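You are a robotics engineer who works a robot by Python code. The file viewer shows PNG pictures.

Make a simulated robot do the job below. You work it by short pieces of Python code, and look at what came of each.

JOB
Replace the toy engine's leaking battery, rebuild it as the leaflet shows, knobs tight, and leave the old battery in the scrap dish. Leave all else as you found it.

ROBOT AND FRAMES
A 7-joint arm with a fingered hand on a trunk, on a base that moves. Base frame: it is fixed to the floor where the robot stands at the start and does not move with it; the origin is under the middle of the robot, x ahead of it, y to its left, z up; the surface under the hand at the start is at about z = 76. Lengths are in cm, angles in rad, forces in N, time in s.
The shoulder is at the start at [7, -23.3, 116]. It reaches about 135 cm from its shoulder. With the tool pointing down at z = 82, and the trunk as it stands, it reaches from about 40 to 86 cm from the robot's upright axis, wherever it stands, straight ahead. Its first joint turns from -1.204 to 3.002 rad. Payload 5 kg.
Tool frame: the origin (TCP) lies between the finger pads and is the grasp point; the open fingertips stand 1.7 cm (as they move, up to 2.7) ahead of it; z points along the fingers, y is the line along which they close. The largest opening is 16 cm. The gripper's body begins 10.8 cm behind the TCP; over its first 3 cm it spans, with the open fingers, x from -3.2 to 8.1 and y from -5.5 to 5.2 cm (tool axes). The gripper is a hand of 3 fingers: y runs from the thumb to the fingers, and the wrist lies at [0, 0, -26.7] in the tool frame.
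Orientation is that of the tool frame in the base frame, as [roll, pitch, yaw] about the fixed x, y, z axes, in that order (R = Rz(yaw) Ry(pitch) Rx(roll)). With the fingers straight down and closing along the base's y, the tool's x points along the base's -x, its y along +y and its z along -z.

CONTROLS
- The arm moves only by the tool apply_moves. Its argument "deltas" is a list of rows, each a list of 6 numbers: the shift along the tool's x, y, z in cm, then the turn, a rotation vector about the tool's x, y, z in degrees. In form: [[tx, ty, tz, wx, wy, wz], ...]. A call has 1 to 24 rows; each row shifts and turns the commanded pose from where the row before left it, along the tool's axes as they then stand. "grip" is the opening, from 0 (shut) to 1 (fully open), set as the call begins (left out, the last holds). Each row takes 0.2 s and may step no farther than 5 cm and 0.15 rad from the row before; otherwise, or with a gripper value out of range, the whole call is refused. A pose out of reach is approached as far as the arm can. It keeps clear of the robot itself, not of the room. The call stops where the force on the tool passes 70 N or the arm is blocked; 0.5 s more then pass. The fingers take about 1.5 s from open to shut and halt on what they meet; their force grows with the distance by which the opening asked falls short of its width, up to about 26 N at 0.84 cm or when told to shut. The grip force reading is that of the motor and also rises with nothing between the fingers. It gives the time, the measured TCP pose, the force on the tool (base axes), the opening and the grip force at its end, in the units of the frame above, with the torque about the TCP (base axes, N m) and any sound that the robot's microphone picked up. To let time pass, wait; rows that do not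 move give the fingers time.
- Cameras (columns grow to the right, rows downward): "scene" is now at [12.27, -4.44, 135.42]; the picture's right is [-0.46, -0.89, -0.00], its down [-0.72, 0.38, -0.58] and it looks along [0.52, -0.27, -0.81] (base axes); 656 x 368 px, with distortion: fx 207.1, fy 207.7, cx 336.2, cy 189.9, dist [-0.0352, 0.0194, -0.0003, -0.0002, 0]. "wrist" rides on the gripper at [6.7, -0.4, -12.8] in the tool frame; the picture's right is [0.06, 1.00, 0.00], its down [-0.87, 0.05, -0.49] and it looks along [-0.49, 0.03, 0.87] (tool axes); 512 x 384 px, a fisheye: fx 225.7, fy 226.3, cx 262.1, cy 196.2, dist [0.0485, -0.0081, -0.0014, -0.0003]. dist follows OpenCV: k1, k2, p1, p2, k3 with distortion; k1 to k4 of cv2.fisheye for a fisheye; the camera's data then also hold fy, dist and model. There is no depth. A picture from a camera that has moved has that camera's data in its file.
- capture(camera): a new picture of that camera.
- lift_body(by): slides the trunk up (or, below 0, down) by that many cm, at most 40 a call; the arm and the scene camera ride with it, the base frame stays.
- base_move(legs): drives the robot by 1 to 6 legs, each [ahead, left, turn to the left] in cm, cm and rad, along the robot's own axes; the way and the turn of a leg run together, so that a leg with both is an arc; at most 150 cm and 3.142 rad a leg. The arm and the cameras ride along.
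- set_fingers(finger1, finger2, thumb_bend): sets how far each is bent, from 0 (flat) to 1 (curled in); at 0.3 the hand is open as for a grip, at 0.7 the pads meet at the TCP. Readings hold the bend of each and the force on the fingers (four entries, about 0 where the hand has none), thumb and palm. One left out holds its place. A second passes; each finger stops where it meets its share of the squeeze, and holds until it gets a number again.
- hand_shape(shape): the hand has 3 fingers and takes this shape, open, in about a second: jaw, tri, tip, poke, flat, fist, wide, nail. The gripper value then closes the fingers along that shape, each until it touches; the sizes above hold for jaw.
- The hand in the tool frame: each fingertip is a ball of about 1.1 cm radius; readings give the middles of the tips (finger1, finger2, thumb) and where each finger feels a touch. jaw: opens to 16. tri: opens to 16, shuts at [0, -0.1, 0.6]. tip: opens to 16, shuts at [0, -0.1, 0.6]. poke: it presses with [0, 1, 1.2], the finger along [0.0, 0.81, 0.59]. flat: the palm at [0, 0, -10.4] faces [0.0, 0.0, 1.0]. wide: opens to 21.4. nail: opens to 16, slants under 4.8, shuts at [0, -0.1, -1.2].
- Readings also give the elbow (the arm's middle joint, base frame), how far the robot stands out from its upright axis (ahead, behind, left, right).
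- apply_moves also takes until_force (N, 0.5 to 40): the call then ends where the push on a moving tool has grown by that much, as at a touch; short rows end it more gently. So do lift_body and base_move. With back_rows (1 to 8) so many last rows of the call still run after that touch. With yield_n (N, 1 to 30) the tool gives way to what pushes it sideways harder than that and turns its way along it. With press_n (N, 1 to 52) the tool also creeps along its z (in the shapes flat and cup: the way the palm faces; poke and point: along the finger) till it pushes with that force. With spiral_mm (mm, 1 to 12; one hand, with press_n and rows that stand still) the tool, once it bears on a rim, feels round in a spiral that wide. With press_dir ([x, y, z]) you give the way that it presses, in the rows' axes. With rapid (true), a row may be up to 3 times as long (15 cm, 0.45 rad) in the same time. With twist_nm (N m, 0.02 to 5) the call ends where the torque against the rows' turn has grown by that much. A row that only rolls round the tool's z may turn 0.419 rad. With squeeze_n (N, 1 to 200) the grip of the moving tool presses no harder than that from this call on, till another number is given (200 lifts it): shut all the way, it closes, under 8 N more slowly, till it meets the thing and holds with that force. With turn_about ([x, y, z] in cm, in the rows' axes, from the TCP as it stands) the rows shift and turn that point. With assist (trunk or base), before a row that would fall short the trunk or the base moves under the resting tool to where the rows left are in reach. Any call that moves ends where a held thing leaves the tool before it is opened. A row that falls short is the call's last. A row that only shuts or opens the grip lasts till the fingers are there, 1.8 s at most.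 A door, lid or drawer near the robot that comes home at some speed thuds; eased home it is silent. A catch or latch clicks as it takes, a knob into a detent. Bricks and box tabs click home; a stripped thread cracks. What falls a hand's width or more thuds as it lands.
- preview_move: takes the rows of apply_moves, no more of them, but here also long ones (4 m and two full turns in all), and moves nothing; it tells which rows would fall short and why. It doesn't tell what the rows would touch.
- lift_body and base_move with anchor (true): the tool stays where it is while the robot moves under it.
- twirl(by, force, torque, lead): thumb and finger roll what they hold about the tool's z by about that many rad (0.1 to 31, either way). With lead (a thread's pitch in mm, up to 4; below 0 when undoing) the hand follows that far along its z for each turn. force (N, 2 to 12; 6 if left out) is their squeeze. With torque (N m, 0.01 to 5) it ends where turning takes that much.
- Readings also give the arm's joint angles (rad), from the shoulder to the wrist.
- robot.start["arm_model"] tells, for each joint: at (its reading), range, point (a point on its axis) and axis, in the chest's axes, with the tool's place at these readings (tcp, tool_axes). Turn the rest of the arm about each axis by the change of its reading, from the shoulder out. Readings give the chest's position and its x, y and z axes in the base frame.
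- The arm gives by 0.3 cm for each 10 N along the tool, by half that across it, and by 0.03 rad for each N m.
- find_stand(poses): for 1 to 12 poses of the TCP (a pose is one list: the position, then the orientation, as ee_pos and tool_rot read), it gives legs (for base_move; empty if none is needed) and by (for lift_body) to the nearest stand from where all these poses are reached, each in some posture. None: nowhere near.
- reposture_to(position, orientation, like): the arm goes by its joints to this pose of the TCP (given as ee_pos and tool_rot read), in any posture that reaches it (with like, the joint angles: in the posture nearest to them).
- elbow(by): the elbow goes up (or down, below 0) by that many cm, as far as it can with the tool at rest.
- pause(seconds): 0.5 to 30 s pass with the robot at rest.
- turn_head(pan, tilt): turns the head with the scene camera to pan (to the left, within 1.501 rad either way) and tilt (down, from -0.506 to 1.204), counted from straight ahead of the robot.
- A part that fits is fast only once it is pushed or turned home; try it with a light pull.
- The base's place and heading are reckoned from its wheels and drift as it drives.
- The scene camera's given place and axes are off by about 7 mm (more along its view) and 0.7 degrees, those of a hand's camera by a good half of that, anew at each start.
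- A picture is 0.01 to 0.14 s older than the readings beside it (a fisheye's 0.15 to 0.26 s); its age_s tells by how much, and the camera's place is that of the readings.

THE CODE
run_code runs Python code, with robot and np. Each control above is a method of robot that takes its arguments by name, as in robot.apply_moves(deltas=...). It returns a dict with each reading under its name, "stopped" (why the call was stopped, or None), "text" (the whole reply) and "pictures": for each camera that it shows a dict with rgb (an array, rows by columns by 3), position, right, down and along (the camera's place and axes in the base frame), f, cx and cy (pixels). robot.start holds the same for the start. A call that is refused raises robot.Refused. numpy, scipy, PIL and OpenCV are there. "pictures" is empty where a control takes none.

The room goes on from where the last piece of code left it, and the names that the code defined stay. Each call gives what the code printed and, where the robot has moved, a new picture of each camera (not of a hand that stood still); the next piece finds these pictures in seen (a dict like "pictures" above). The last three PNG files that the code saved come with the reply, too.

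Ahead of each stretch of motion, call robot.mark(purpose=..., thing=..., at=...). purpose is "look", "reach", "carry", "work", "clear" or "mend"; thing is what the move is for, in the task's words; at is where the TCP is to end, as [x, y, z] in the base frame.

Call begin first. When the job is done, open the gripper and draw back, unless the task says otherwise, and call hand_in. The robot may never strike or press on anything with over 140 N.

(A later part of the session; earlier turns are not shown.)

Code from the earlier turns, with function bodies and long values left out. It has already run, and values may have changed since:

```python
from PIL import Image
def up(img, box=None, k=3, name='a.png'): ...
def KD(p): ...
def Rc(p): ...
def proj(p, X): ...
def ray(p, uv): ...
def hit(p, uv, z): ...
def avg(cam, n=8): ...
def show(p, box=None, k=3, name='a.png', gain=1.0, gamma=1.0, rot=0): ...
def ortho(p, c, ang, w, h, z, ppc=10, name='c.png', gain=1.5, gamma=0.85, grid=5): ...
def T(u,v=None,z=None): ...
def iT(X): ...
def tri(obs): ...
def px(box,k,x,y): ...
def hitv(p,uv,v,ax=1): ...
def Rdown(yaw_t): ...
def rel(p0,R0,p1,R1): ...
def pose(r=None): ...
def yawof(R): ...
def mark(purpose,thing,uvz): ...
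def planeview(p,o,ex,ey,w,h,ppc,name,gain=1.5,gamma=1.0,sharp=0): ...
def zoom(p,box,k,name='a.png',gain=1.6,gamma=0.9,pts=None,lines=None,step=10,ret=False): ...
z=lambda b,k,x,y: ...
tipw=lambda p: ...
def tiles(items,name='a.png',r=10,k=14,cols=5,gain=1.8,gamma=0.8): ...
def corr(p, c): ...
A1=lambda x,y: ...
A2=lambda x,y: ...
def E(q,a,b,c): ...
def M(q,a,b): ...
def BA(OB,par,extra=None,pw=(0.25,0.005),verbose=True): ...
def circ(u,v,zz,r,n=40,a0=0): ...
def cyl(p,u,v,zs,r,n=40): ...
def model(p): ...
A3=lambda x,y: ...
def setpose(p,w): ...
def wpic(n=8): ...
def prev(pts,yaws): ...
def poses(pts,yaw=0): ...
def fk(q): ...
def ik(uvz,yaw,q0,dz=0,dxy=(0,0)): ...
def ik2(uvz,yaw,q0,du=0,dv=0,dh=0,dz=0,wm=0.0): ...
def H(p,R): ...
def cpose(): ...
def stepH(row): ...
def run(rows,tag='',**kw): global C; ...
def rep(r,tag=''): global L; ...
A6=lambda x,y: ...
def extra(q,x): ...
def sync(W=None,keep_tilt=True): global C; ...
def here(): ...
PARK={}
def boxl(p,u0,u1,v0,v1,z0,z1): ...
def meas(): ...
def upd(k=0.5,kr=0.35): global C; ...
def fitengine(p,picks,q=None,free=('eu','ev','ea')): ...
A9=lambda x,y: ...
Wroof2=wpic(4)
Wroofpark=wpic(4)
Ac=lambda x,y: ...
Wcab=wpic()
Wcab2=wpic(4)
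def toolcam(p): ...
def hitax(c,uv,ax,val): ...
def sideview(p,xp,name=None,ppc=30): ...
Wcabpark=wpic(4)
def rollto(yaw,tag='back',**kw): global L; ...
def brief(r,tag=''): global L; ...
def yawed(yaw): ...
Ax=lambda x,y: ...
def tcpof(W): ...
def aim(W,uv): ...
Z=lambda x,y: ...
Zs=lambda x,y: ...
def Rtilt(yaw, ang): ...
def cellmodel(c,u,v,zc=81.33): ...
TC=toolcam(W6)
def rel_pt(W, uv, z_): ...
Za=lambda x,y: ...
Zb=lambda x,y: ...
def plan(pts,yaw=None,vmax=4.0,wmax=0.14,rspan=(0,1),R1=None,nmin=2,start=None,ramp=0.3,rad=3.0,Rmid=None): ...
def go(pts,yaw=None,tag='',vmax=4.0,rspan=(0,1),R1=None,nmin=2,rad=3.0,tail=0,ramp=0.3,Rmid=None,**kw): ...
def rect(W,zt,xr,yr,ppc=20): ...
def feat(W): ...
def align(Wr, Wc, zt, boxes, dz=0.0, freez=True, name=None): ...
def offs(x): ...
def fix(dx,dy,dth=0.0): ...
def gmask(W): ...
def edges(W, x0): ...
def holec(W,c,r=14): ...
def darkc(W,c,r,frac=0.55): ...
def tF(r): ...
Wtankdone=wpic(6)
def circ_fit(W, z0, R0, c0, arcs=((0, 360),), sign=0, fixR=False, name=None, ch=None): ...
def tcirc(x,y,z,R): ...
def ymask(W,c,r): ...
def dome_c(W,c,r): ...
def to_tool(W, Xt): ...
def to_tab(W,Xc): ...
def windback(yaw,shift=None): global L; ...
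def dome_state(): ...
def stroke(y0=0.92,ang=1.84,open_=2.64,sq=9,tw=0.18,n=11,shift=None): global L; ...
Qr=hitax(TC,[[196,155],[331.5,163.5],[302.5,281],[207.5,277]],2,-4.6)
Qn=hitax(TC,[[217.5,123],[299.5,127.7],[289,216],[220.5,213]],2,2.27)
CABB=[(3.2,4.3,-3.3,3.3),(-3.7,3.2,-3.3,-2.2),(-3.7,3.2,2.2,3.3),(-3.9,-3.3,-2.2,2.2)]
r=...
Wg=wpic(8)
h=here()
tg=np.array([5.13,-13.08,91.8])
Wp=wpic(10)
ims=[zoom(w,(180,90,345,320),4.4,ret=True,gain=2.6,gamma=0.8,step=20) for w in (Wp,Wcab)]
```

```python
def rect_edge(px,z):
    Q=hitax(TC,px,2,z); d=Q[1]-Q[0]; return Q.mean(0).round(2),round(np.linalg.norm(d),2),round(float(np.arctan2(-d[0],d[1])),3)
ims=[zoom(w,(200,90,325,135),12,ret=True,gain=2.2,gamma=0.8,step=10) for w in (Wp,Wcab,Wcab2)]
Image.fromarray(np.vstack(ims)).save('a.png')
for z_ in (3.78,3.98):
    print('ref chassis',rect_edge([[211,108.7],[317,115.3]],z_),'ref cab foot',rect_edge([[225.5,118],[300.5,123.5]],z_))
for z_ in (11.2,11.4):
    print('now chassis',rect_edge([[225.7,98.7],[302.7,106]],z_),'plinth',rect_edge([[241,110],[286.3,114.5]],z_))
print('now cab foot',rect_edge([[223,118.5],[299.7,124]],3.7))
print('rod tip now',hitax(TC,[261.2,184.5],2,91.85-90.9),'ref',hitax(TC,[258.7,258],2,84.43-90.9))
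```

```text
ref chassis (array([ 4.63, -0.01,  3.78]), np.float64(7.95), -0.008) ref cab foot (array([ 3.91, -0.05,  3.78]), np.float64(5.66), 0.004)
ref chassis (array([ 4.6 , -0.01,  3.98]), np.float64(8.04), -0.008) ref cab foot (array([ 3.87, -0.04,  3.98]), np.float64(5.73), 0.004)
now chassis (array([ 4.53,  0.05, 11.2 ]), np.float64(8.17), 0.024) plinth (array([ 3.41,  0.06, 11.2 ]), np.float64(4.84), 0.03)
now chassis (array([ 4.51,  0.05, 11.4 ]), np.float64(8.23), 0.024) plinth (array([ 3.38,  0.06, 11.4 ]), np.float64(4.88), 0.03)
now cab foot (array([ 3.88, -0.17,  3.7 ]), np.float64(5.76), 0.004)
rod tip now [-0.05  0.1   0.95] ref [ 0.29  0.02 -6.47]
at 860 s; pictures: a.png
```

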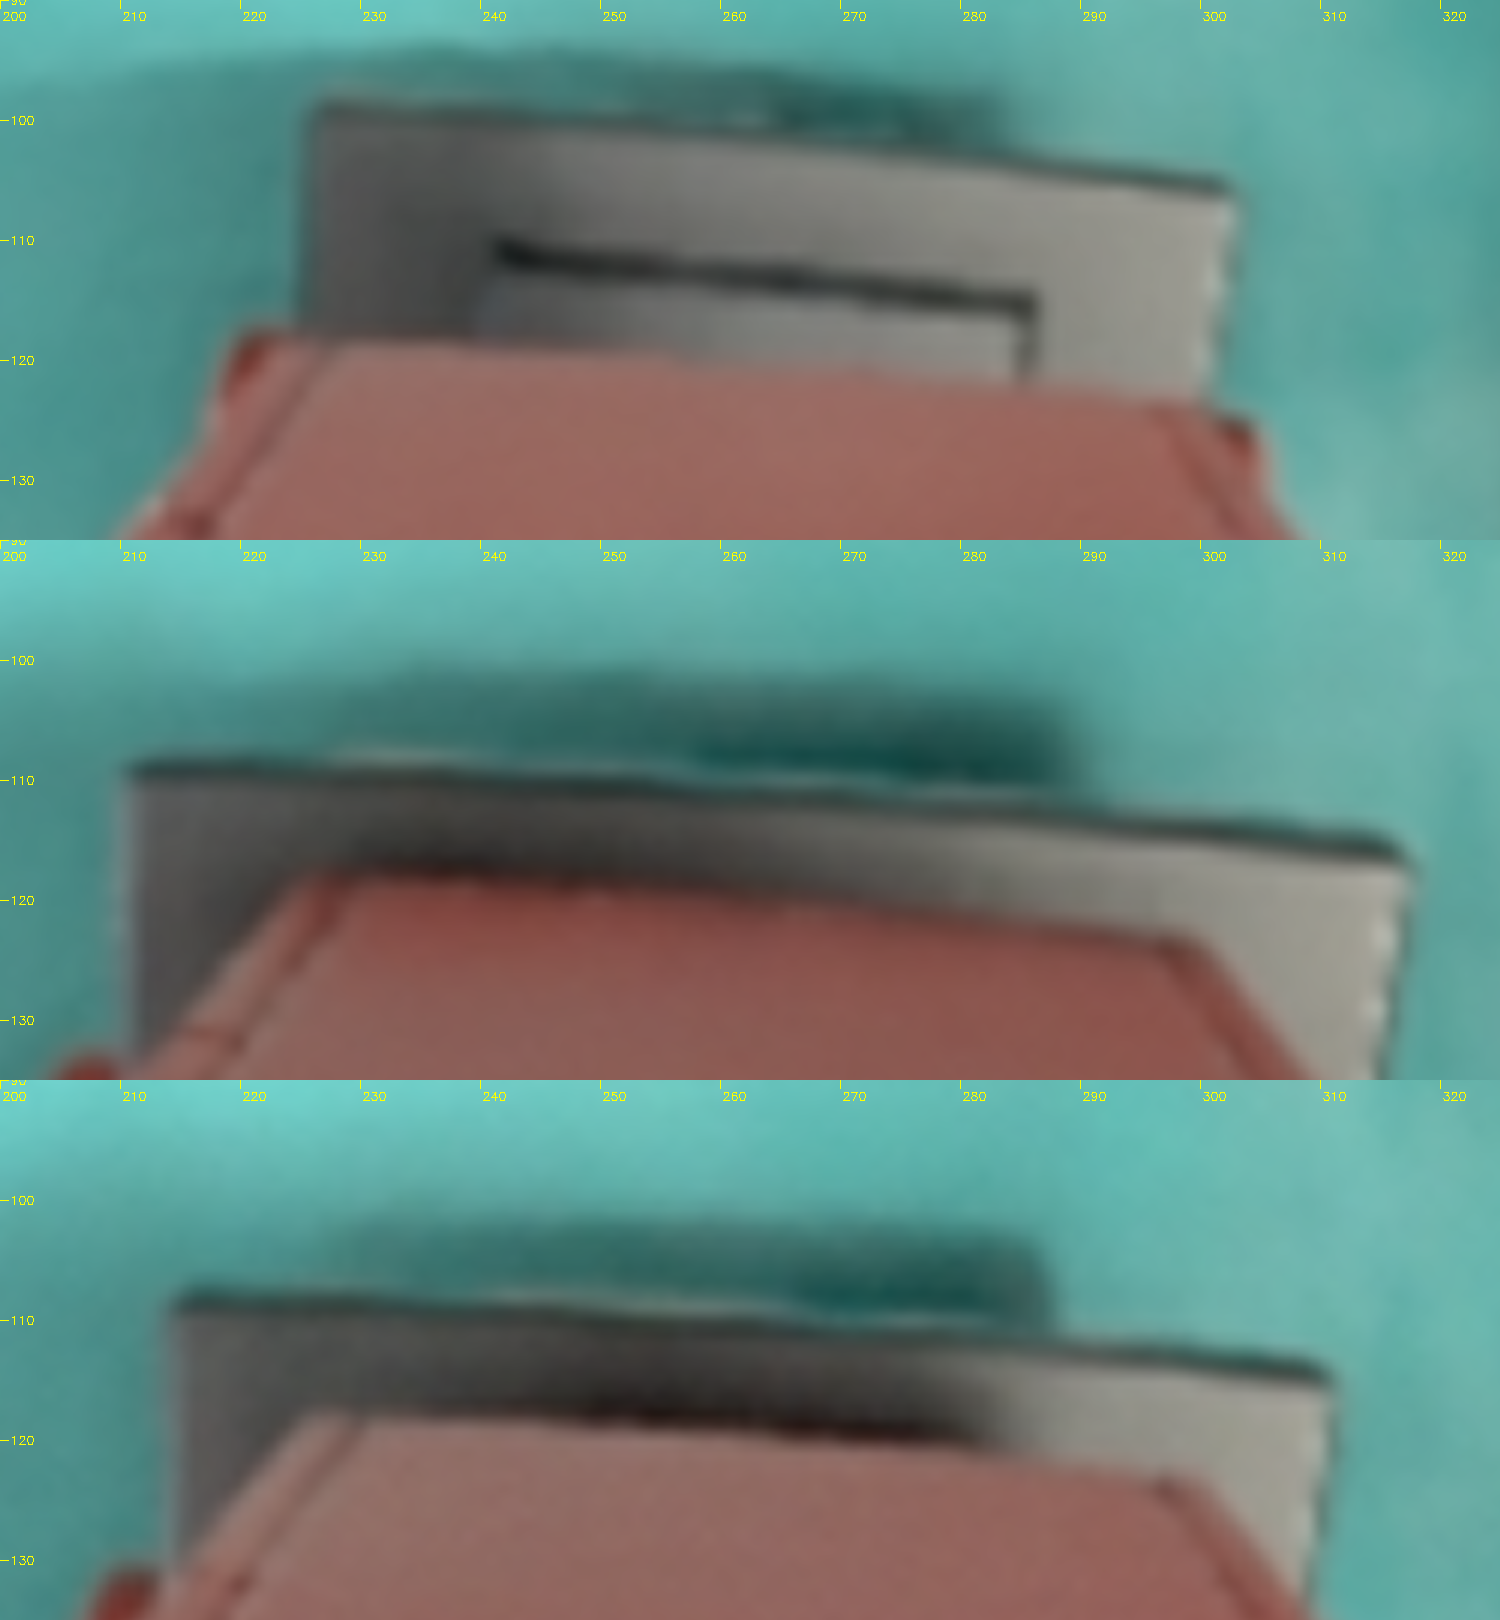

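```python
W_=Wtankdone; zt=tcpof(W_)[2]; print(zt)
ims=[zoom(W_,(200,20,320,175),7,ret=True,gain=2.2,gamma=0.8,step=10),zoom(Wp,(215,160,300,215),10,ret=True,gain=2.6,gamma=0.8,step=10)]
Image.fromarray(ims[0]).save('a.png'); Image.fromarray(ims[1]).save('b.png')
zoom(Wcab2,(215,160,300,215),10,'c.png',gain=3.0,gamma=0.8,step=10)
```

```text
86.36067210612514
at 860 s; pictures: a.png, b.png, c.png
```

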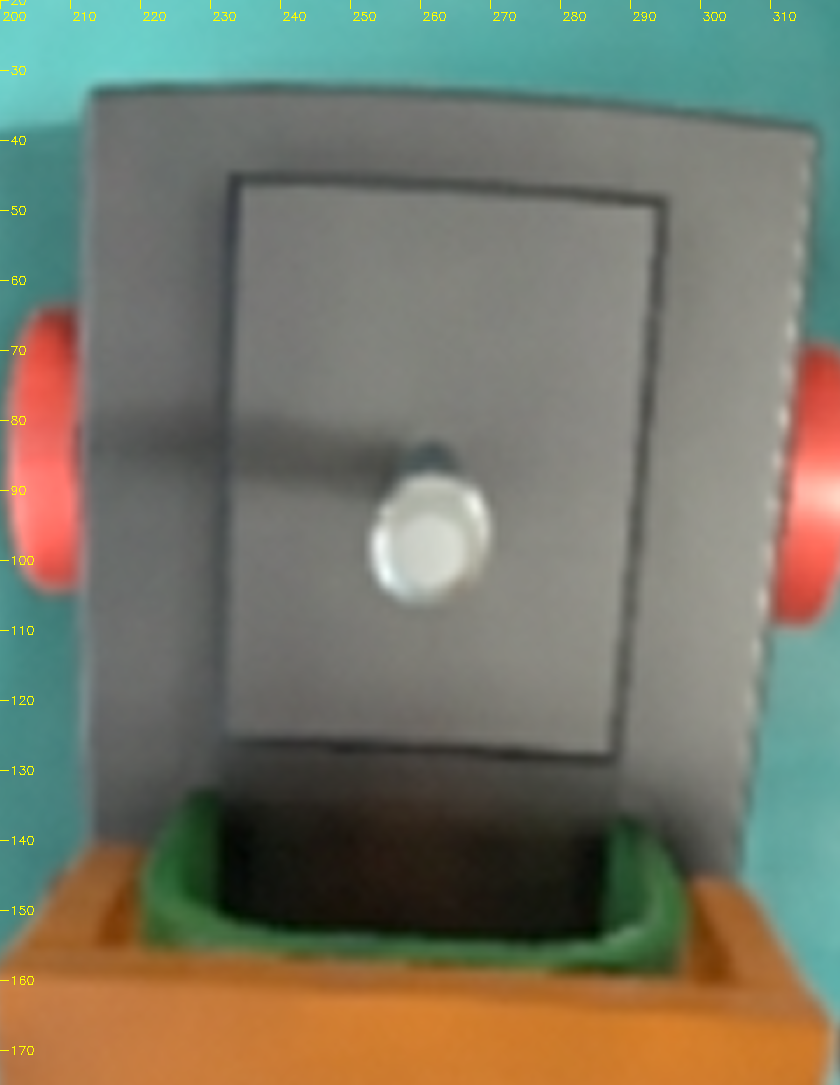

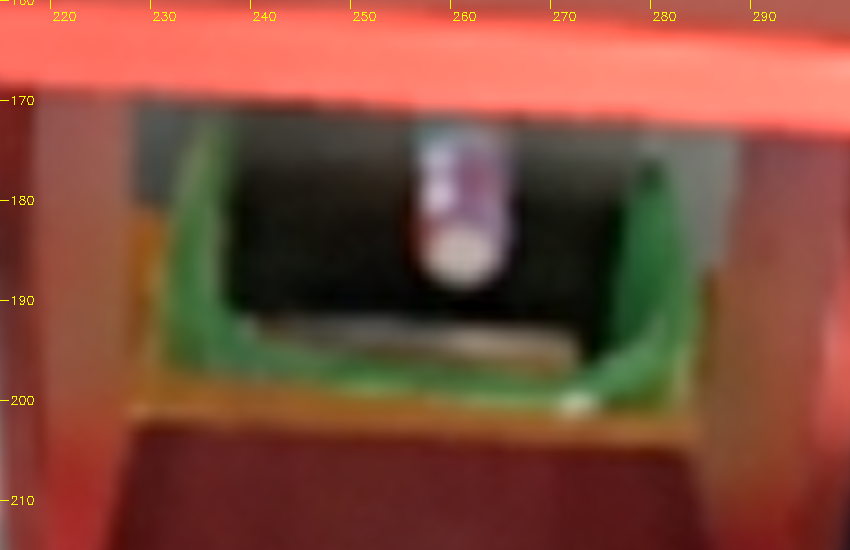

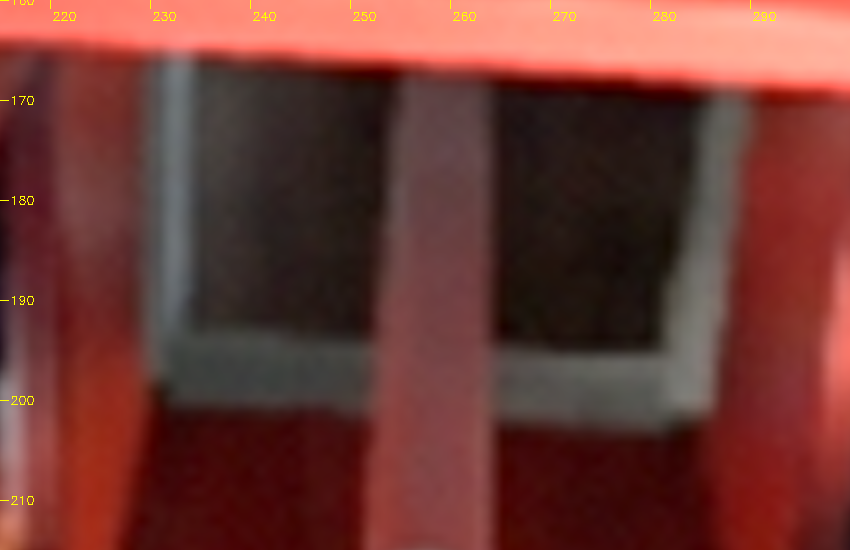

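```python
z0=86.36-80.55
P=hitax(TC,[[232.3,44.6],[295.5,48.0],[288.4,129.2],[231.3,126.5]],2,z0); print('plinth',P.round(2),P.mean(0))
print('chassis rear',rect_edge([[212.3,32.7],[317,38.2]],z0))
print('boiler foot',hitax(TC,[[229,132.6],[290,136.3]],2,z0).round(2),'boiler top',hitax(TC,[260,157.8],2,86.36-86.55),'rod tip',hitax(TC,[261,98.7],2,86.36-90.9))
print('now boiler top',hitax(TC,[258,199.8],2,91.85-86.55),'cab inner front foot',hitax(TC,[[228.3,202.3],[284.5,204.8]],2,3.7).round(2))
print('cab top outer',hitax(TC,[[191.3,158.3],[331.5,166.8],[301.5,285],[205,280.7]],2,-4.94).round(2))
print('cab top inner',hitax(TC,[[200.7,166.7],[321,174],[296,281.3],[212,277.3]],2,-4.94).round(2))
```

```text
plinth [[ 9.6  -2.85  5.81]
 [ 9.68  2.08  5.81]
 [ 2.93  2.18  5.81]
 [ 2.83 -2.68  5.81]] [ 6.26 -0.32  5.81]
chassis rear (array([10.65, -0.39,  5.81]), np.float64(8.19), -0.018)
boiler foot [[ 2.29 -2.86  5.81]
 [ 2.32  2.38  5.81]] boiler top [ 2.34 -0.13 -0.19] rod tip [ 6.28 -0.3  -4.54]
now boiler top [-3.89  0.02  5.3 ] cab inner front foot [[-3.38 -2.6   3.7 ]
 [-3.28  2.36  3.7 ]]
cab top outer [[ 3.91 -2.91 -4.94]
 [ 3.94  2.71 -4.94]
 [-3.38  2.71 -4.94]
 [-3.46 -2.9  -4.94]]
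cab top inner [[ 3.56 -2.54 -4.94]
 [ 3.59  2.33 -4.94]
 [-3.04  2.33 -4.94]
 [-3.09 -2.45 -4.94]]
at 860 s; pictures: none, as the robot has not moved
```

```python
Wcb_a=Wp
upd(0.7,0.5)
t,R=fix(-0.08,0.19,0.024); t[2]=90.8
go([t],R1=R,tag='adj',until_force=4,vmax=0.5,tail=2)
Wp=wpic(10); print(tcpof(Wp))
ENGK=[(1.9,5.3,-4.6,4.6,11.2),(-3.6,-1.0,-2.2,2.4,7.0)]
xe=align(Wcb_a,Wp,11.2,[(2.9,5.4,-4.6,4.6,11.2)],dz=tcpof(Wp)[2]-91.85,name='eng')
ims=[zoom(Wp,(200,90,325,135),11,ret=True,gain=2.2,gamma=0.8,step=10),zoom(Wp,(200,160,325,215),11,ret=True,gain=2.6,gamma=0.8,step=10)]
Image.fromarray(np.vstack(ims)).save('a.png')
```

```text
adj t 861.1 uvz [  5.16 -13.26  90.72] yaw -0.040 tilt [-0.01, -0.008] F [-0.6 -0.6 -0.2] tq [-0.05, -0.01, 0.01] gap 5.28 gf 12.2
    mean force: [0.28, -0.46, -0.93]
    finger forces: [5.4, 5.8, 0.0, 0.1, 11.3, 0.1]
    fingertips: [[1.48, 3.64, 0.59], [-1.54, 3.69, 0.76], [-0.01, -3.81, 0.52]]
    touch: [[1.51, 2.91, 0.57], [-1.51, 2.91, 0.72], [0.04, -2.93, 0.45]]
    cmd [  4.84 -13.34  90.8 ] yaw -0.037 err [ 0.31  0.08 -0.08] q [0.138, 2.072, -0.297, 2.244, -1.143, 0.304, -0.539]
[  5.14 -13.26  90.73]
align eng [-0.125, -0.103, -1.044, -0.025] ncc 0.92
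at 861 s; pictures: scene, wrist, a.png
```

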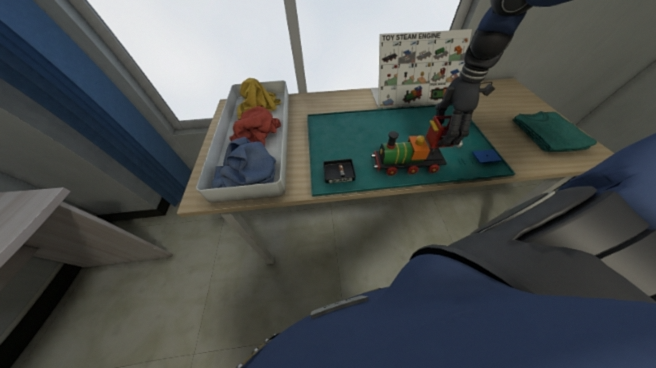

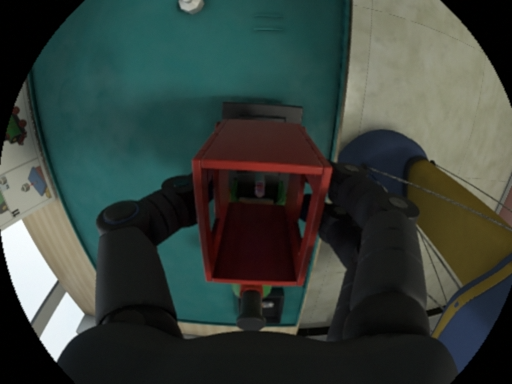

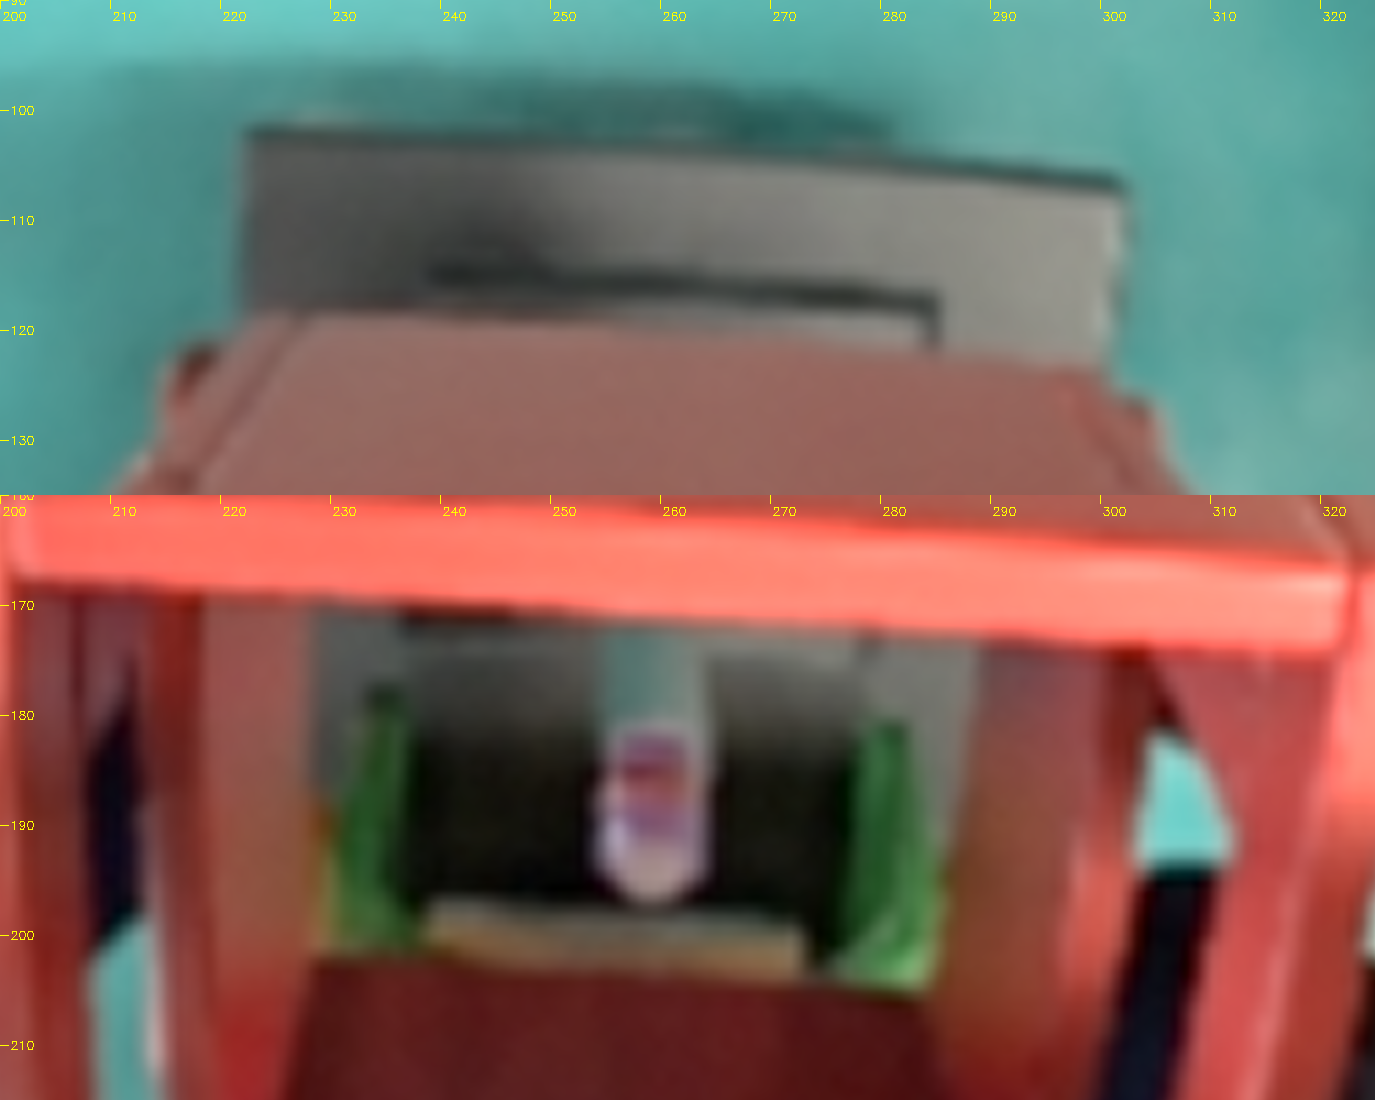

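```python
upd(0.45,0.3); h=here()
r=go([[h[0],h[1],85.2]],tag='down',until_force=4,vmax=0.5,tail=2)
Wp=wpic(10); print(tcpof(Wp))
xe=align(Wcab,Wp,3.85,[(4.15,5.4,-4.6,4.6),(2.5,4.15,-4.8,-3.6),(2.5,4.15,3.6,4.8)],dz=tcpof(Wp)[2]-84.43,name='eng')
xi=align(Wg,Wp,-4.94,CABB,dz=0,name='in hand')
ims=[zoom(w,(190,95,335,320),4.6,ret=True,gain=2.6,gamma=0.8,step=20) for w in (Wp,Wcab)]
Image.fromarray(np.hstack(ims)).save('a.png')
```

```text
down t 864.7 uvz [  4.96 -13.3   85.03] yaw -0.040 tilt [-0.01, -0.008] F [ 0.   0.4 -0.3] tq [0.03, -0.02, 0.0] gap 5.28 gf 12.3
    mean force: [0.19, -0.19, -1.06]
    finger forces: [5.5, 5.8, 0.0, 0.0, 11.3, 0.1]
    fingertips: [[1.48, 3.64, 0.59], [-1.54, 3.69, 0.76], [-0.01, -3.81, 0.52]]
    touch: [[1.49, 2.91, 0.67], [-1.51, 2.94, 0.73], [0.02, -2.87, 0.51]]
    cmd [  4.98 -13.31  85.2 ] yaw -0.038 err [-0.03  0.01 -0.17] q [0.073, 2.0, -0.319, 2.243, -1.119, 0.197, -0.536]
[  4.99 -13.28  85.02]
align eng [-0.074, -0.085, 0.369, -0.001] ncc 0.94
align in hand [-0.006, 0.017, 0.003, 0.0] ncc 0.84
at 865 s; pictures: scene, wrist, a.png
```

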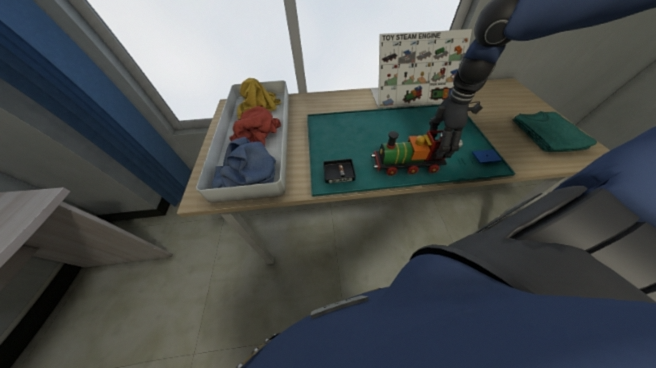

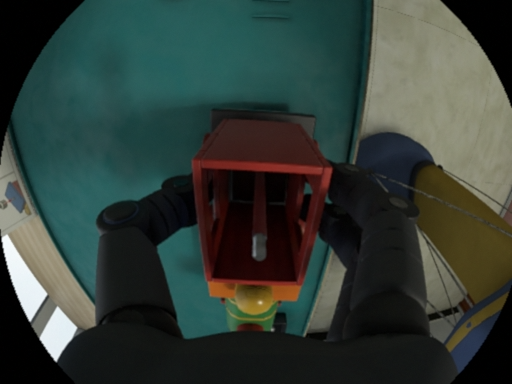

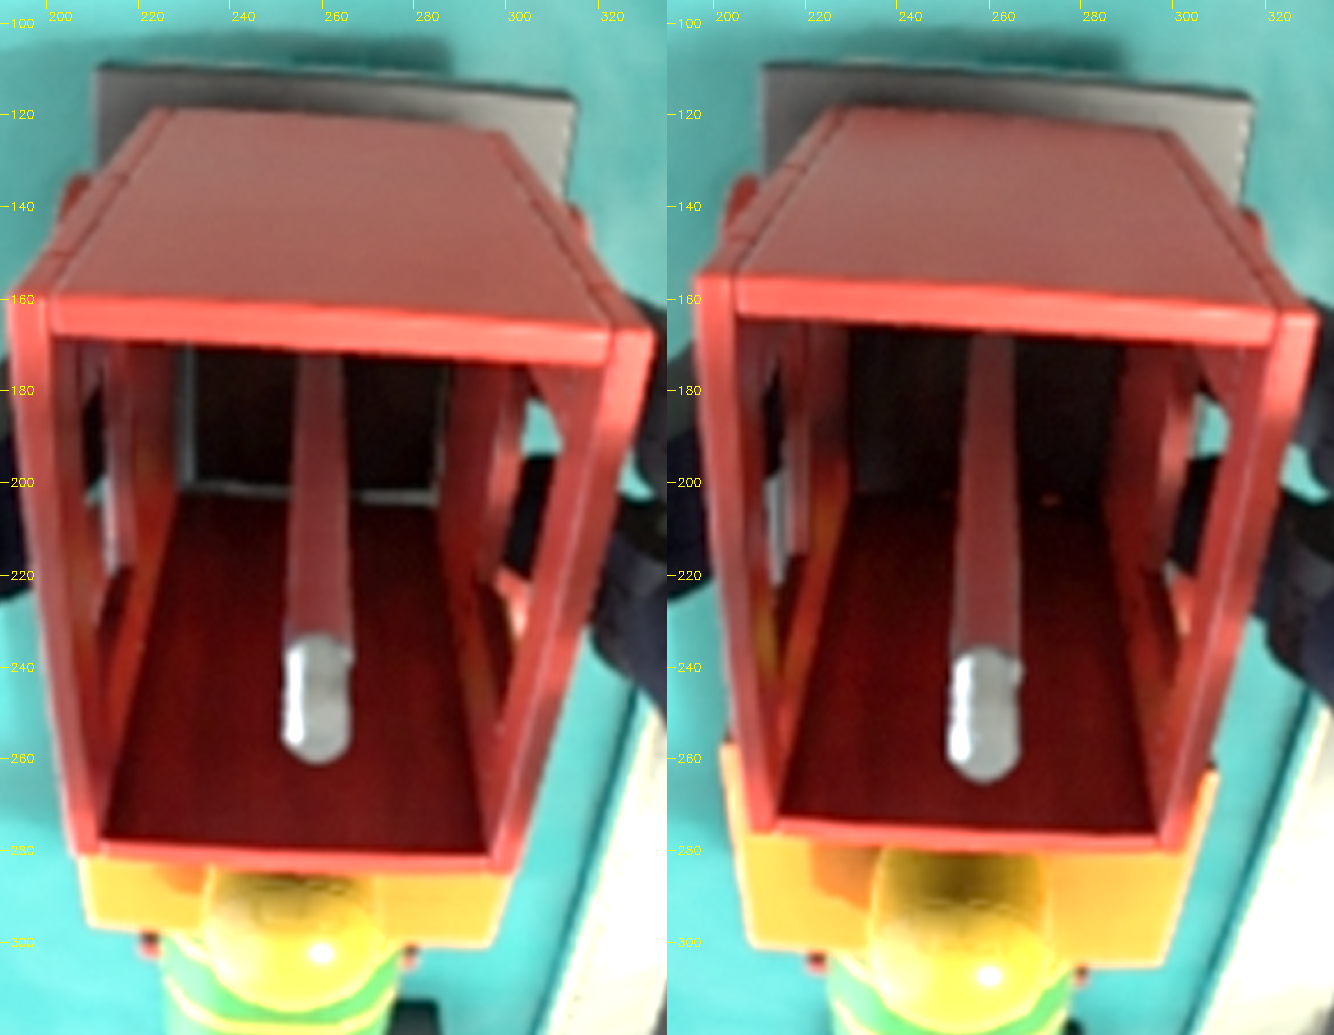

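```python
h=here()
r=go([[h[0]-0.03,h[1],83.8]],tag='seat',until_force=5,vmax=0.2)
L=robot.pause(seconds=0.5); print(L['mean force'])
Wp=wpic(10); print(tcpof(Wp))
xe=align(Wcab,Wp,3.85,[(4.15,5.4,-4.6,4.6),(2.5,4.15,-4.8,-3.6),(2.5,4.15,3.6,4.8)],dz=tcpof(Wp)[2]-84.43,name='eng')
xi=align(Wcab,Wp,-4.6,CABB,dz=-0.34,name='cab')
ims=[zoom(w,(190,95,335,320),4.6,ret=True,gain=2.6,gamma=0.8,step=20) for w in (Wp,Wcab)]
Image.fromarray(np.hstack(ims)).save('a.png')
```

```text
seat t 866.9 uvz [  4.93 -13.28  84.18] yaw -0.042 tilt [-0.01, -0.008] F [-3.  -0.4  0.4] tq [0.07, 0.0, -0.02] gap 5.29 gf 12.1
    finger forces: [6.4, 6.6, 0.0, 0.0, 11.8, 0.1]
    fingertips: [[1.48, 3.64, 0.59], [-1.54, 3.69, 0.76], [-0.01, -3.81, 0.52]]
    touch: [[1.5, 2.9, 0.67], [-1.52, 2.88, 0.59], [0.04, -2.91, 0.54]]
    stopped in row 8: the force on the tool changed by as much as was asked; the commanded pose now lies on the row's line, as far along as the tool got
    cmd [  4.96 -13.31  84.18] yaw -0.038 err [-0.04  0.03  0.  ] q [0.065, 1.99, -0.321, 2.241, -1.115, 0.183, -0.536]
[0.57, 3.31, -0.1]
[  4.96 -13.26  84.19]
align eng [-0.047, -0.076, -0.365, -0.004] ncc 0.94
align cab [-0.029, -0.026, -0.358, -0.002] ncc 0.84
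at 867 s; pictures: scene, wrist, a.png
```

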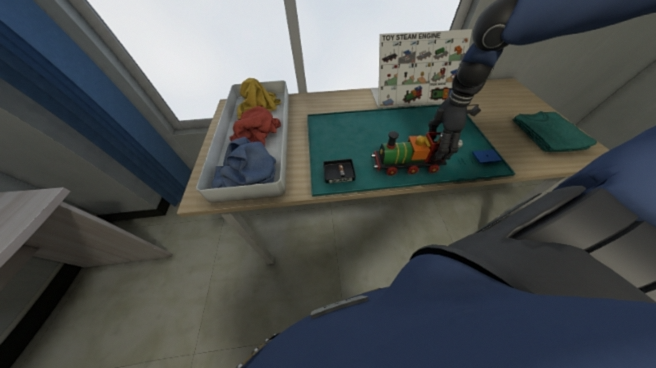

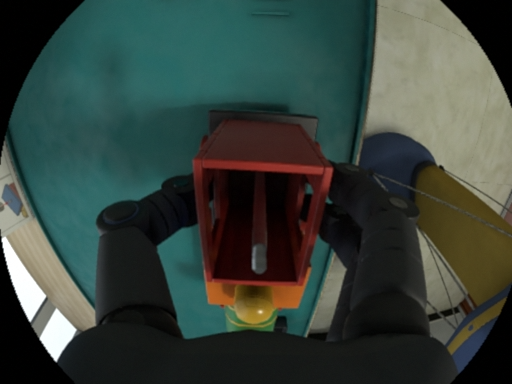

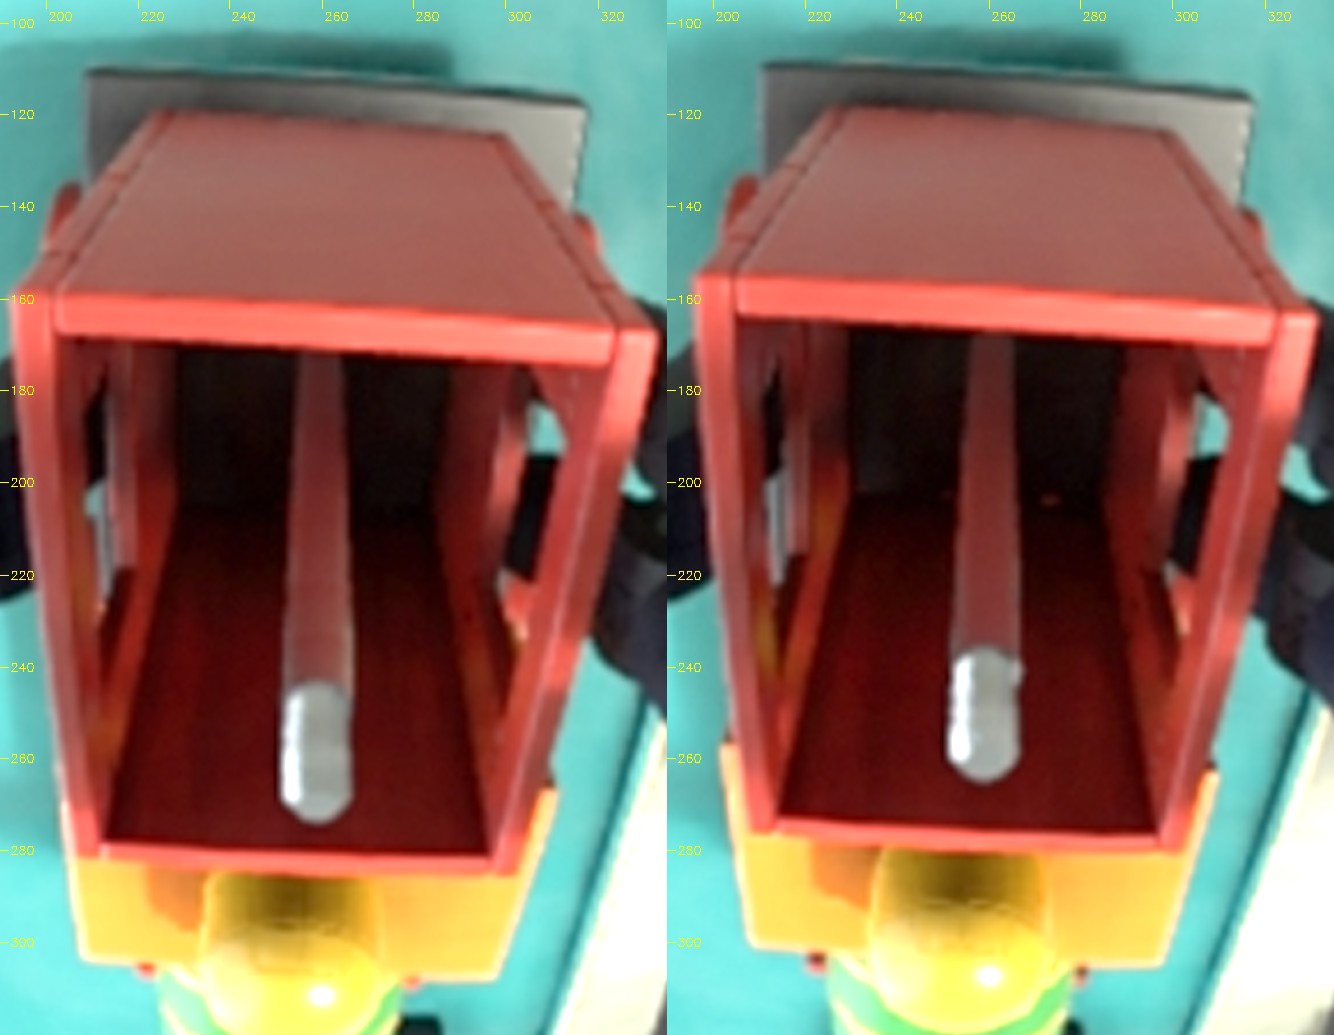

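```python
h=here()
mark('clear','red cab',[h[0],h[1],94])
run([[0]*6]*1,'open',grip=0.47)
Wcabdone=wpic(6)
pk=iT(PARK['roof'][:3,3]); print(pk,yawof(PARK['roof'][:3,:3]))
mark('reach','blue roof',pk)
go([[h[0],h[1],95.5],[pk[0],pk[1],93],[pk[0],pk[1],82.3]],yaw=0.007,tag='to roof',rad=[2.2,7],rspan=(0.3,0.85),tail=2)
Wp=wpic(8); print(tcpof(Wp),tcpof(Wroofpark))
ims=[zoom(w,(170,90,350,270),3.0,ret=True,gain=2.2,step=20) for w in (Wp,Wroofpark,Wroof2)]
Image.fromarray(np.hstack(ims)).save('a.png')
```

```text
open t 868.7 uvz [  5.05 -13.26  84.08] yaw -0.040 tilt [-0.01, -0.007] F [ 0.3  0.  -0.6] tq [0.04, 0.01, 0.01] gap 7.4 gf 0.1
    mean force: [0.05, 0.84, 0.13]
    finger forces: [0.1, 0.0, 0.0, 0.1, 0.1, 0.0]
    fingertips: [[1.45, 4.71, 0.56], [-1.5, 4.79, 0.64], [0.06, -4.97, 0.51]]
    cmd [  4.96 -13.31  84.18] yaw -0.038 err [ 0.09  0.04 -0.1 ] q [0.065, 1.99, -0.321, 2.239, -1.115, 0.182, -0.538]
[ 27.98 -13.5   78.5 ] 0.0067050487046815465
to roof t 872.0 uvz [ 27.96 -13.66  82.04] yaw -0.001 tilt [-0.002, 0.005] F [-0.2 -0.5 -0.6] tq [-0.01, 0.04, 0.01] gap 7.44 gf 0.2
    mean force: [-0.18, 0.57, 0.04]
    finger forces: [0.1, 0.1, 0.0, 0.0, 0.0, 0.1]
    fingertips: [[1.51, 4.79, 0.6], [-1.5, 4.79, 0.64], [0.06, -4.97, 0.51]]
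    cmd [ 27.98 -13.5   82.3 ] yaw 0.007 err [-0.02 -0.16 -0.26] q [0.391, 2.084, -0.897, 1.962, -0.977, 0.267, -1.054]
[ 27.94 -13.69  82.1 ] [ 28.01 -13.46  78.52]
at 872 s; pictures: scene, wrist, a.png
```

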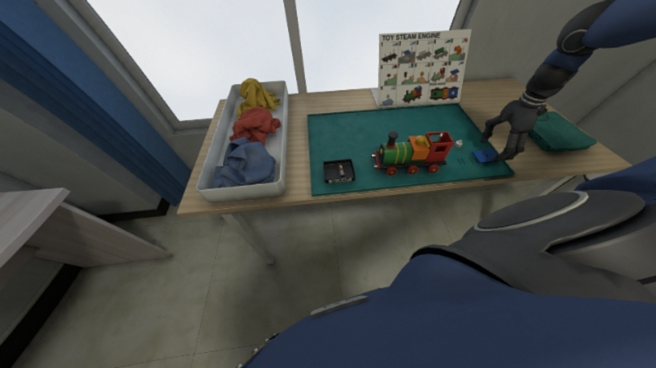

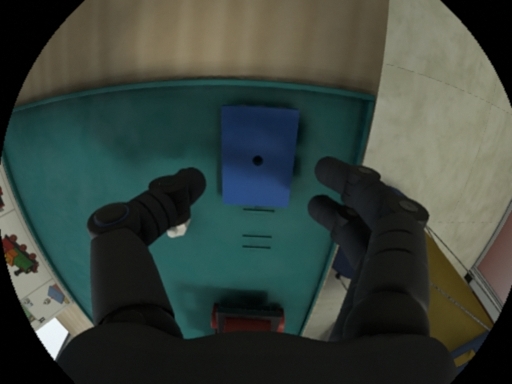

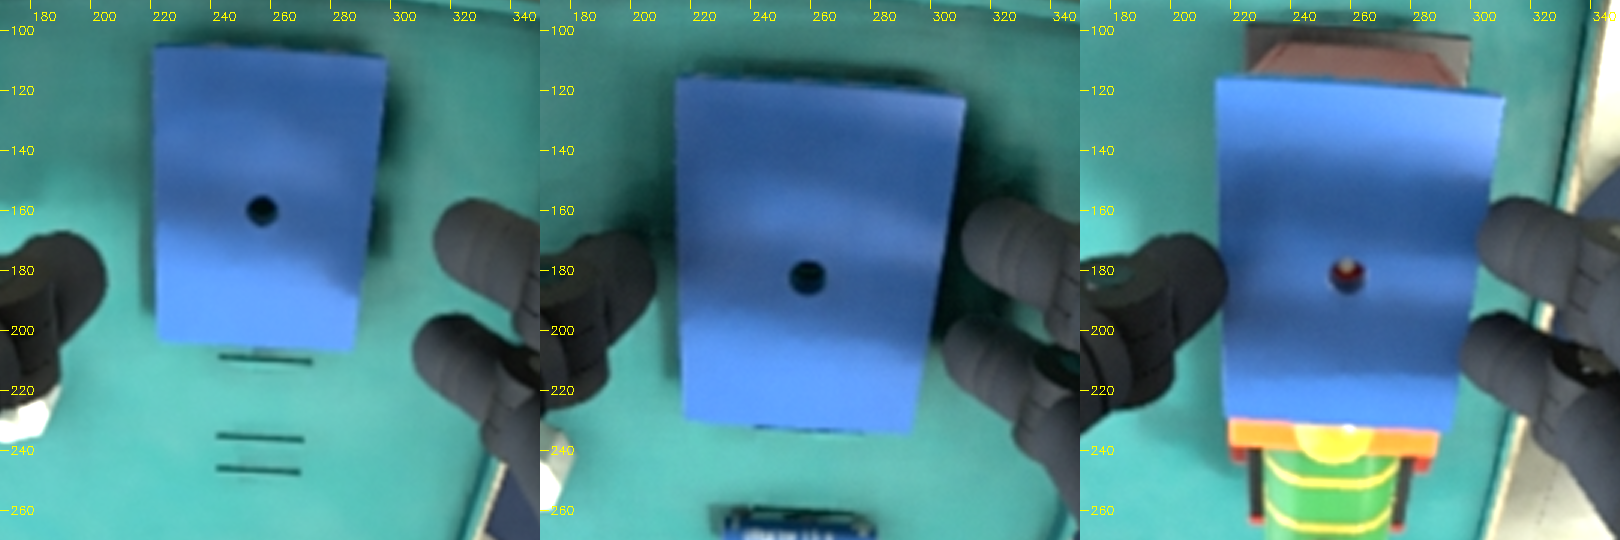

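```python
ROOFB=[(-4.6,4.8,-3.4,3.4)]
ROOFE=[(2.8,4.8,-3.5,3.5),(-4.6,-2.8,-3.5,3.5),(-0.8,1.0,-0.8,0.8)]
x=align(Wroofpark,Wp,0.7,ROOFE,dz=3.58,name='roof')
c=darkc(Wp,(257,160),8,); print(hitax(TC,c,2,4.28),hitax(TC,darkc(Wroofpark,(259,182),9),2,0.7))
upd(0.5,0.4)
t,R=fix(x[0],x[1],x[3]); print(t)
r=go([[t[0],t[1],80.5],[t[0],t[1],78.5]],R1=R,tag='down',until_force=3,vmax=0.8,rad=1,rspan=(0,0.5),tail=1)
Wp=wpic(6); x=align(Wroofpark,Wp,0.7,ROOFE,dz=0,name='roof'); print(tcpof(Wp))
```

```text
align roof [0.183, -0.222, 3.838, -0.012] ncc 0.84
[ 0.5  -0.29  4.28] [ 0.23 -0.06  0.7 ]
[ 28.15 -13.35  82.17]
down t 874.0 uvz [ 28.21 -13.28  78.66] yaw 0.010 tilt [-0.003, 0.002] F [ 0.6 -0.3  0.2] tq [0.0, -0.02, 0.04] gap 7.44 gf 0.0
    finger forces: [0.0, 0.0, 0.0, 0.0, 0.0, 0.0]
    fingertips: [[1.51, 4.79, 0.6], [-1.5, 4.79, 0.64], [0.06, -4.97, 0.51]]
    cmd [ 28.15 -13.35  78.5 ] yaw 0.016 err [0.06 0.07 0.16] q [0.374, 2.039, -0.922, 1.943, -0.948, 0.227, -1.066]
align roof [0.132, 0.161, 0.163, -0.004] ncc 0.81
[ 28.18 -13.28  78.62]
at 874 s; pictures: scene, wrist
```

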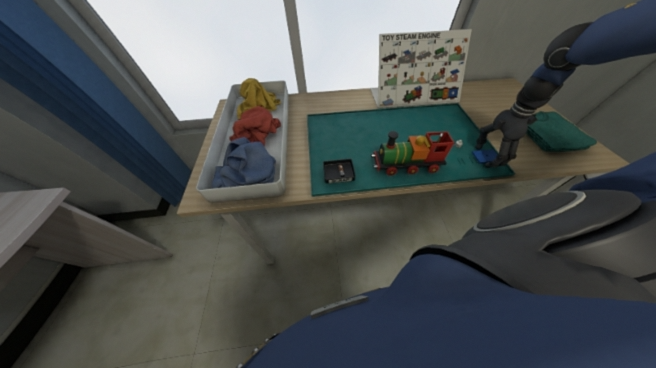

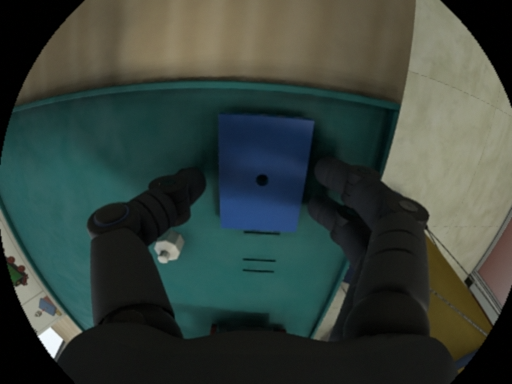

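```python
t,R=fix(0.08,0.1,0); t[2]=78.28
r=go([t],R1=R,tag='down',until_force=3,nmin=3)
r=run([[0]*6]*4,'grip',grip=0,squeeze_n=8)
Wg=wpic(8); x=align(Wroof2,Wg,0.7,ROOFE,dz=0,name='in hand'); print(hitax(TC,darkc(Wg,(259,182),9),2,0.7+x[2]))
ims=[zoom(w,(190,100,330,250),5.0,ret=True,gain=2.2,step=20) for w in (Wg,Wroof2)]
Image.fromarray(np.hstack(ims)).save('a.png')
```

```text
down t 875.5 uvz [ 28.23 -13.42  78.5 ] yaw 0.017 tilt [-0.005, 0.002] F [ 0.4 -0.5 -0.8] tq [0.01, -0.03, 0.01] gap 7.45 gf 0.0
    finger forces: [0.1, 0.0, 0.1, 0.1, 0.0, 0.1]
    fingertips: [[1.51, 4.79, 0.6], [-1.49, 4.81, 0.59], [0.06, -4.97, 0.51]]
    stopped in row 3: the force on the tool changed by as much as was asked; the commanded pose now lies on the row's line, as far along as the tool got
    cmd [ 28.17 -13.37  78.45] yaw 0.016 err [ 0.06 -0.05  0.05] q [0.372, 2.04, -0.923, 1.943, -0.946, 0.229, -1.077]
grip t 877.0 uvz [ 28.18 -13.42  78.46] yaw 0.017 tilt [-0.005, 0.001] F [-0.2  0.2  1.4] tq [0.01, 0.1, 0.0] gap 5.67 gf 8.2
    mean force: [-0.55, 0.03, 1.31]
    finger forces: [4.2, 3.6, 0.0, 0.0, 6.3, 0.1]
    fingertips: [[1.52, 3.91, 0.58], [-1.49, 3.94, 0.56], [0.01, -3.9, 0.43]]
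    touch: [[1.54, 3.3, 0.91], [-1.55, 3.24, 0.82], [-0.01, -2.89, 0.43]]
    cmd [ 28.17 -13.37  78.45] yaw 0.016 err [ 0.01 -0.05  0.01] q [0.37, 2.039, -0.922, 1.941, -0.948, 0.229, -1.075]
align in hand [0.092, 0.051, -0.062, 0.001] ncc 0.33
[ 0.3  -0.02  0.64]
at 877 s; pictures: scene, wrist, a.png
```

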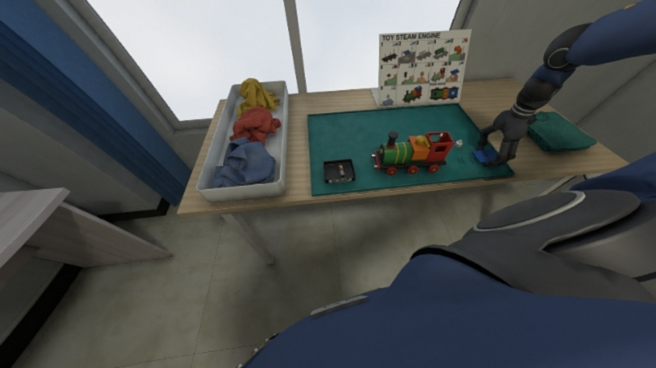

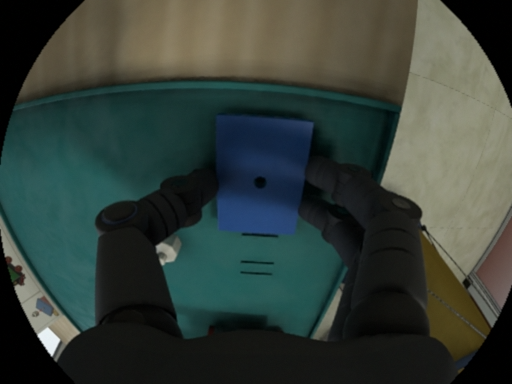

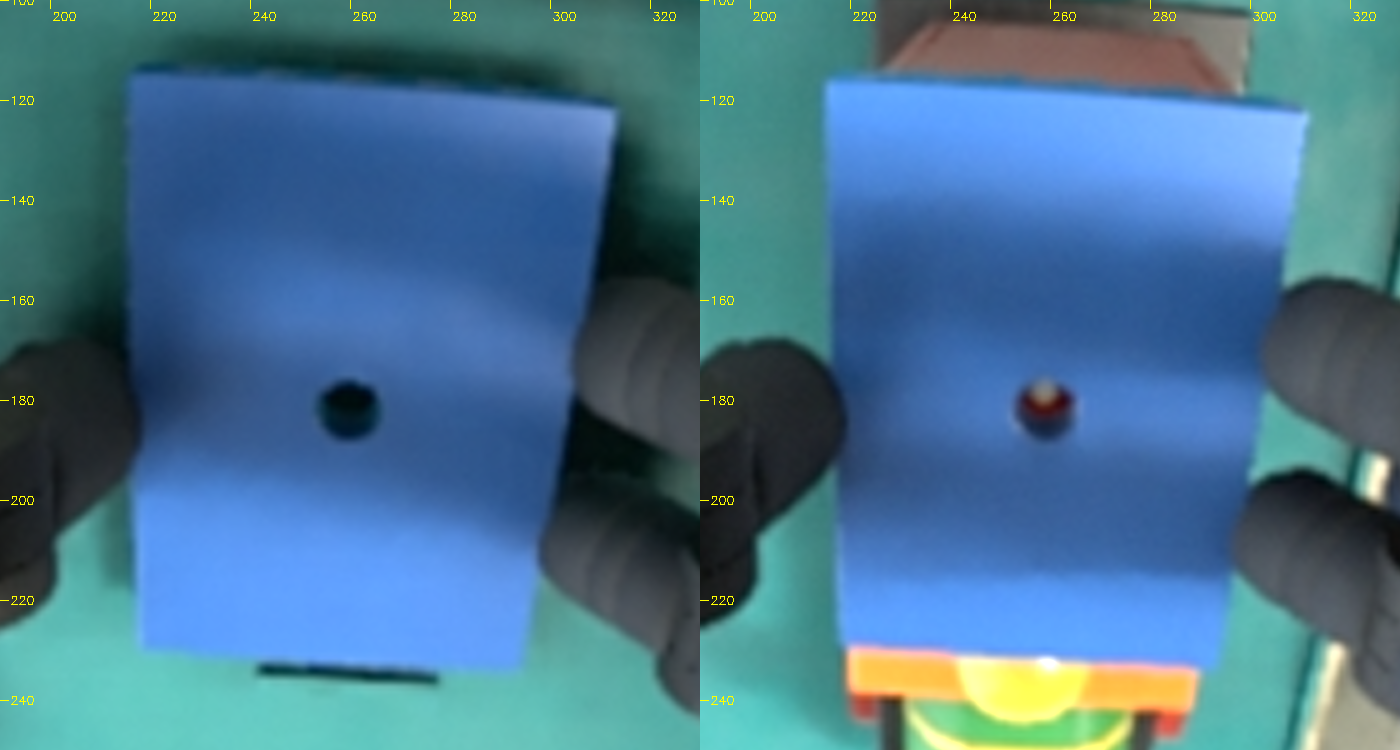

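```python
h=here(); tg=np.array([4.88,-13.2,92.9])
mark('carry','blue roof onto the cab',[tg[0],tg[1],90.45])
go([[h[0],h[1],93],[tg[0],tg[1],96.5],tg],yaw=-0.036,tag='roof over',rad=[7,2.5],vmax=3.0,tail=2)
Wp=wpic(10); print(tcpof(Wp),tcpof(Wroof2))
xi=align(Wroof2,Wp,0.7,ROOFE,dz=0,name='in hand')
ENGF=[(3.3,5.4,-4.6,4.6,12.0),(-11.5,-8.2,-3.6,3.6,5.4)]
xe=align(Wroof2,Wp,12,ENGF,dz=0.3,name='eng')
ims=[zoom(w,(195,90,325,300),4.6,ret=True,gain=2.2,step=20) for w in (Wp,Wroof2)]
Image.fromarray(np.hstack(ims)).save('a.png')
ims=[zoom(w,(245,168,275,198),20,ret=True,gain=2.4,step=5) for w in (Wp,Wroof2)]
Image.fromarray(np.hstack(ims)).save('b.png')
```

```text
roof over t 881.0 uvz [  4.93 -13.33  92.8 ] yaw -0.040 tilt [-0.001, 0.001] F [ 0.4 -0.3  0.7] tq [-0.03, -0.01, -0.02] gap 5.68 gf 7.9
    mean force: [-0.08, -0.13, -0.83]
    finger forces: [3.1, 3.2, 0.0, 0.0, 6.3, 0.1]
    fingertips: [[1.52, 3.9, 0.66], [-1.49, 3.94, 0.56], [0.01, -3.9, 0.43]]
    touch: [[1.48, 3.13, 0.6], [-1.38, 2.97, 0.6], [-0.03, -2.9, 0.36]]
    cmd [  4.88 -13.2   92.9 ] yaw -0.036 err [ 0.05 -0.13 -0.1 ] q [0.154, 2.087, -0.271, 2.248, -1.169, 0.332, -0.534]
[  4.9  -13.29  92.77] [  4.67 -12.96  92.58]
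align in hand [0.107, 0.038, -0.195, 0.003] ncc 0.94
align eng [-0.172, -0.018, 0.389, 0.002] ncc 0.96
at 881 s; pictures: scene, wrist, a.png, b.png
```

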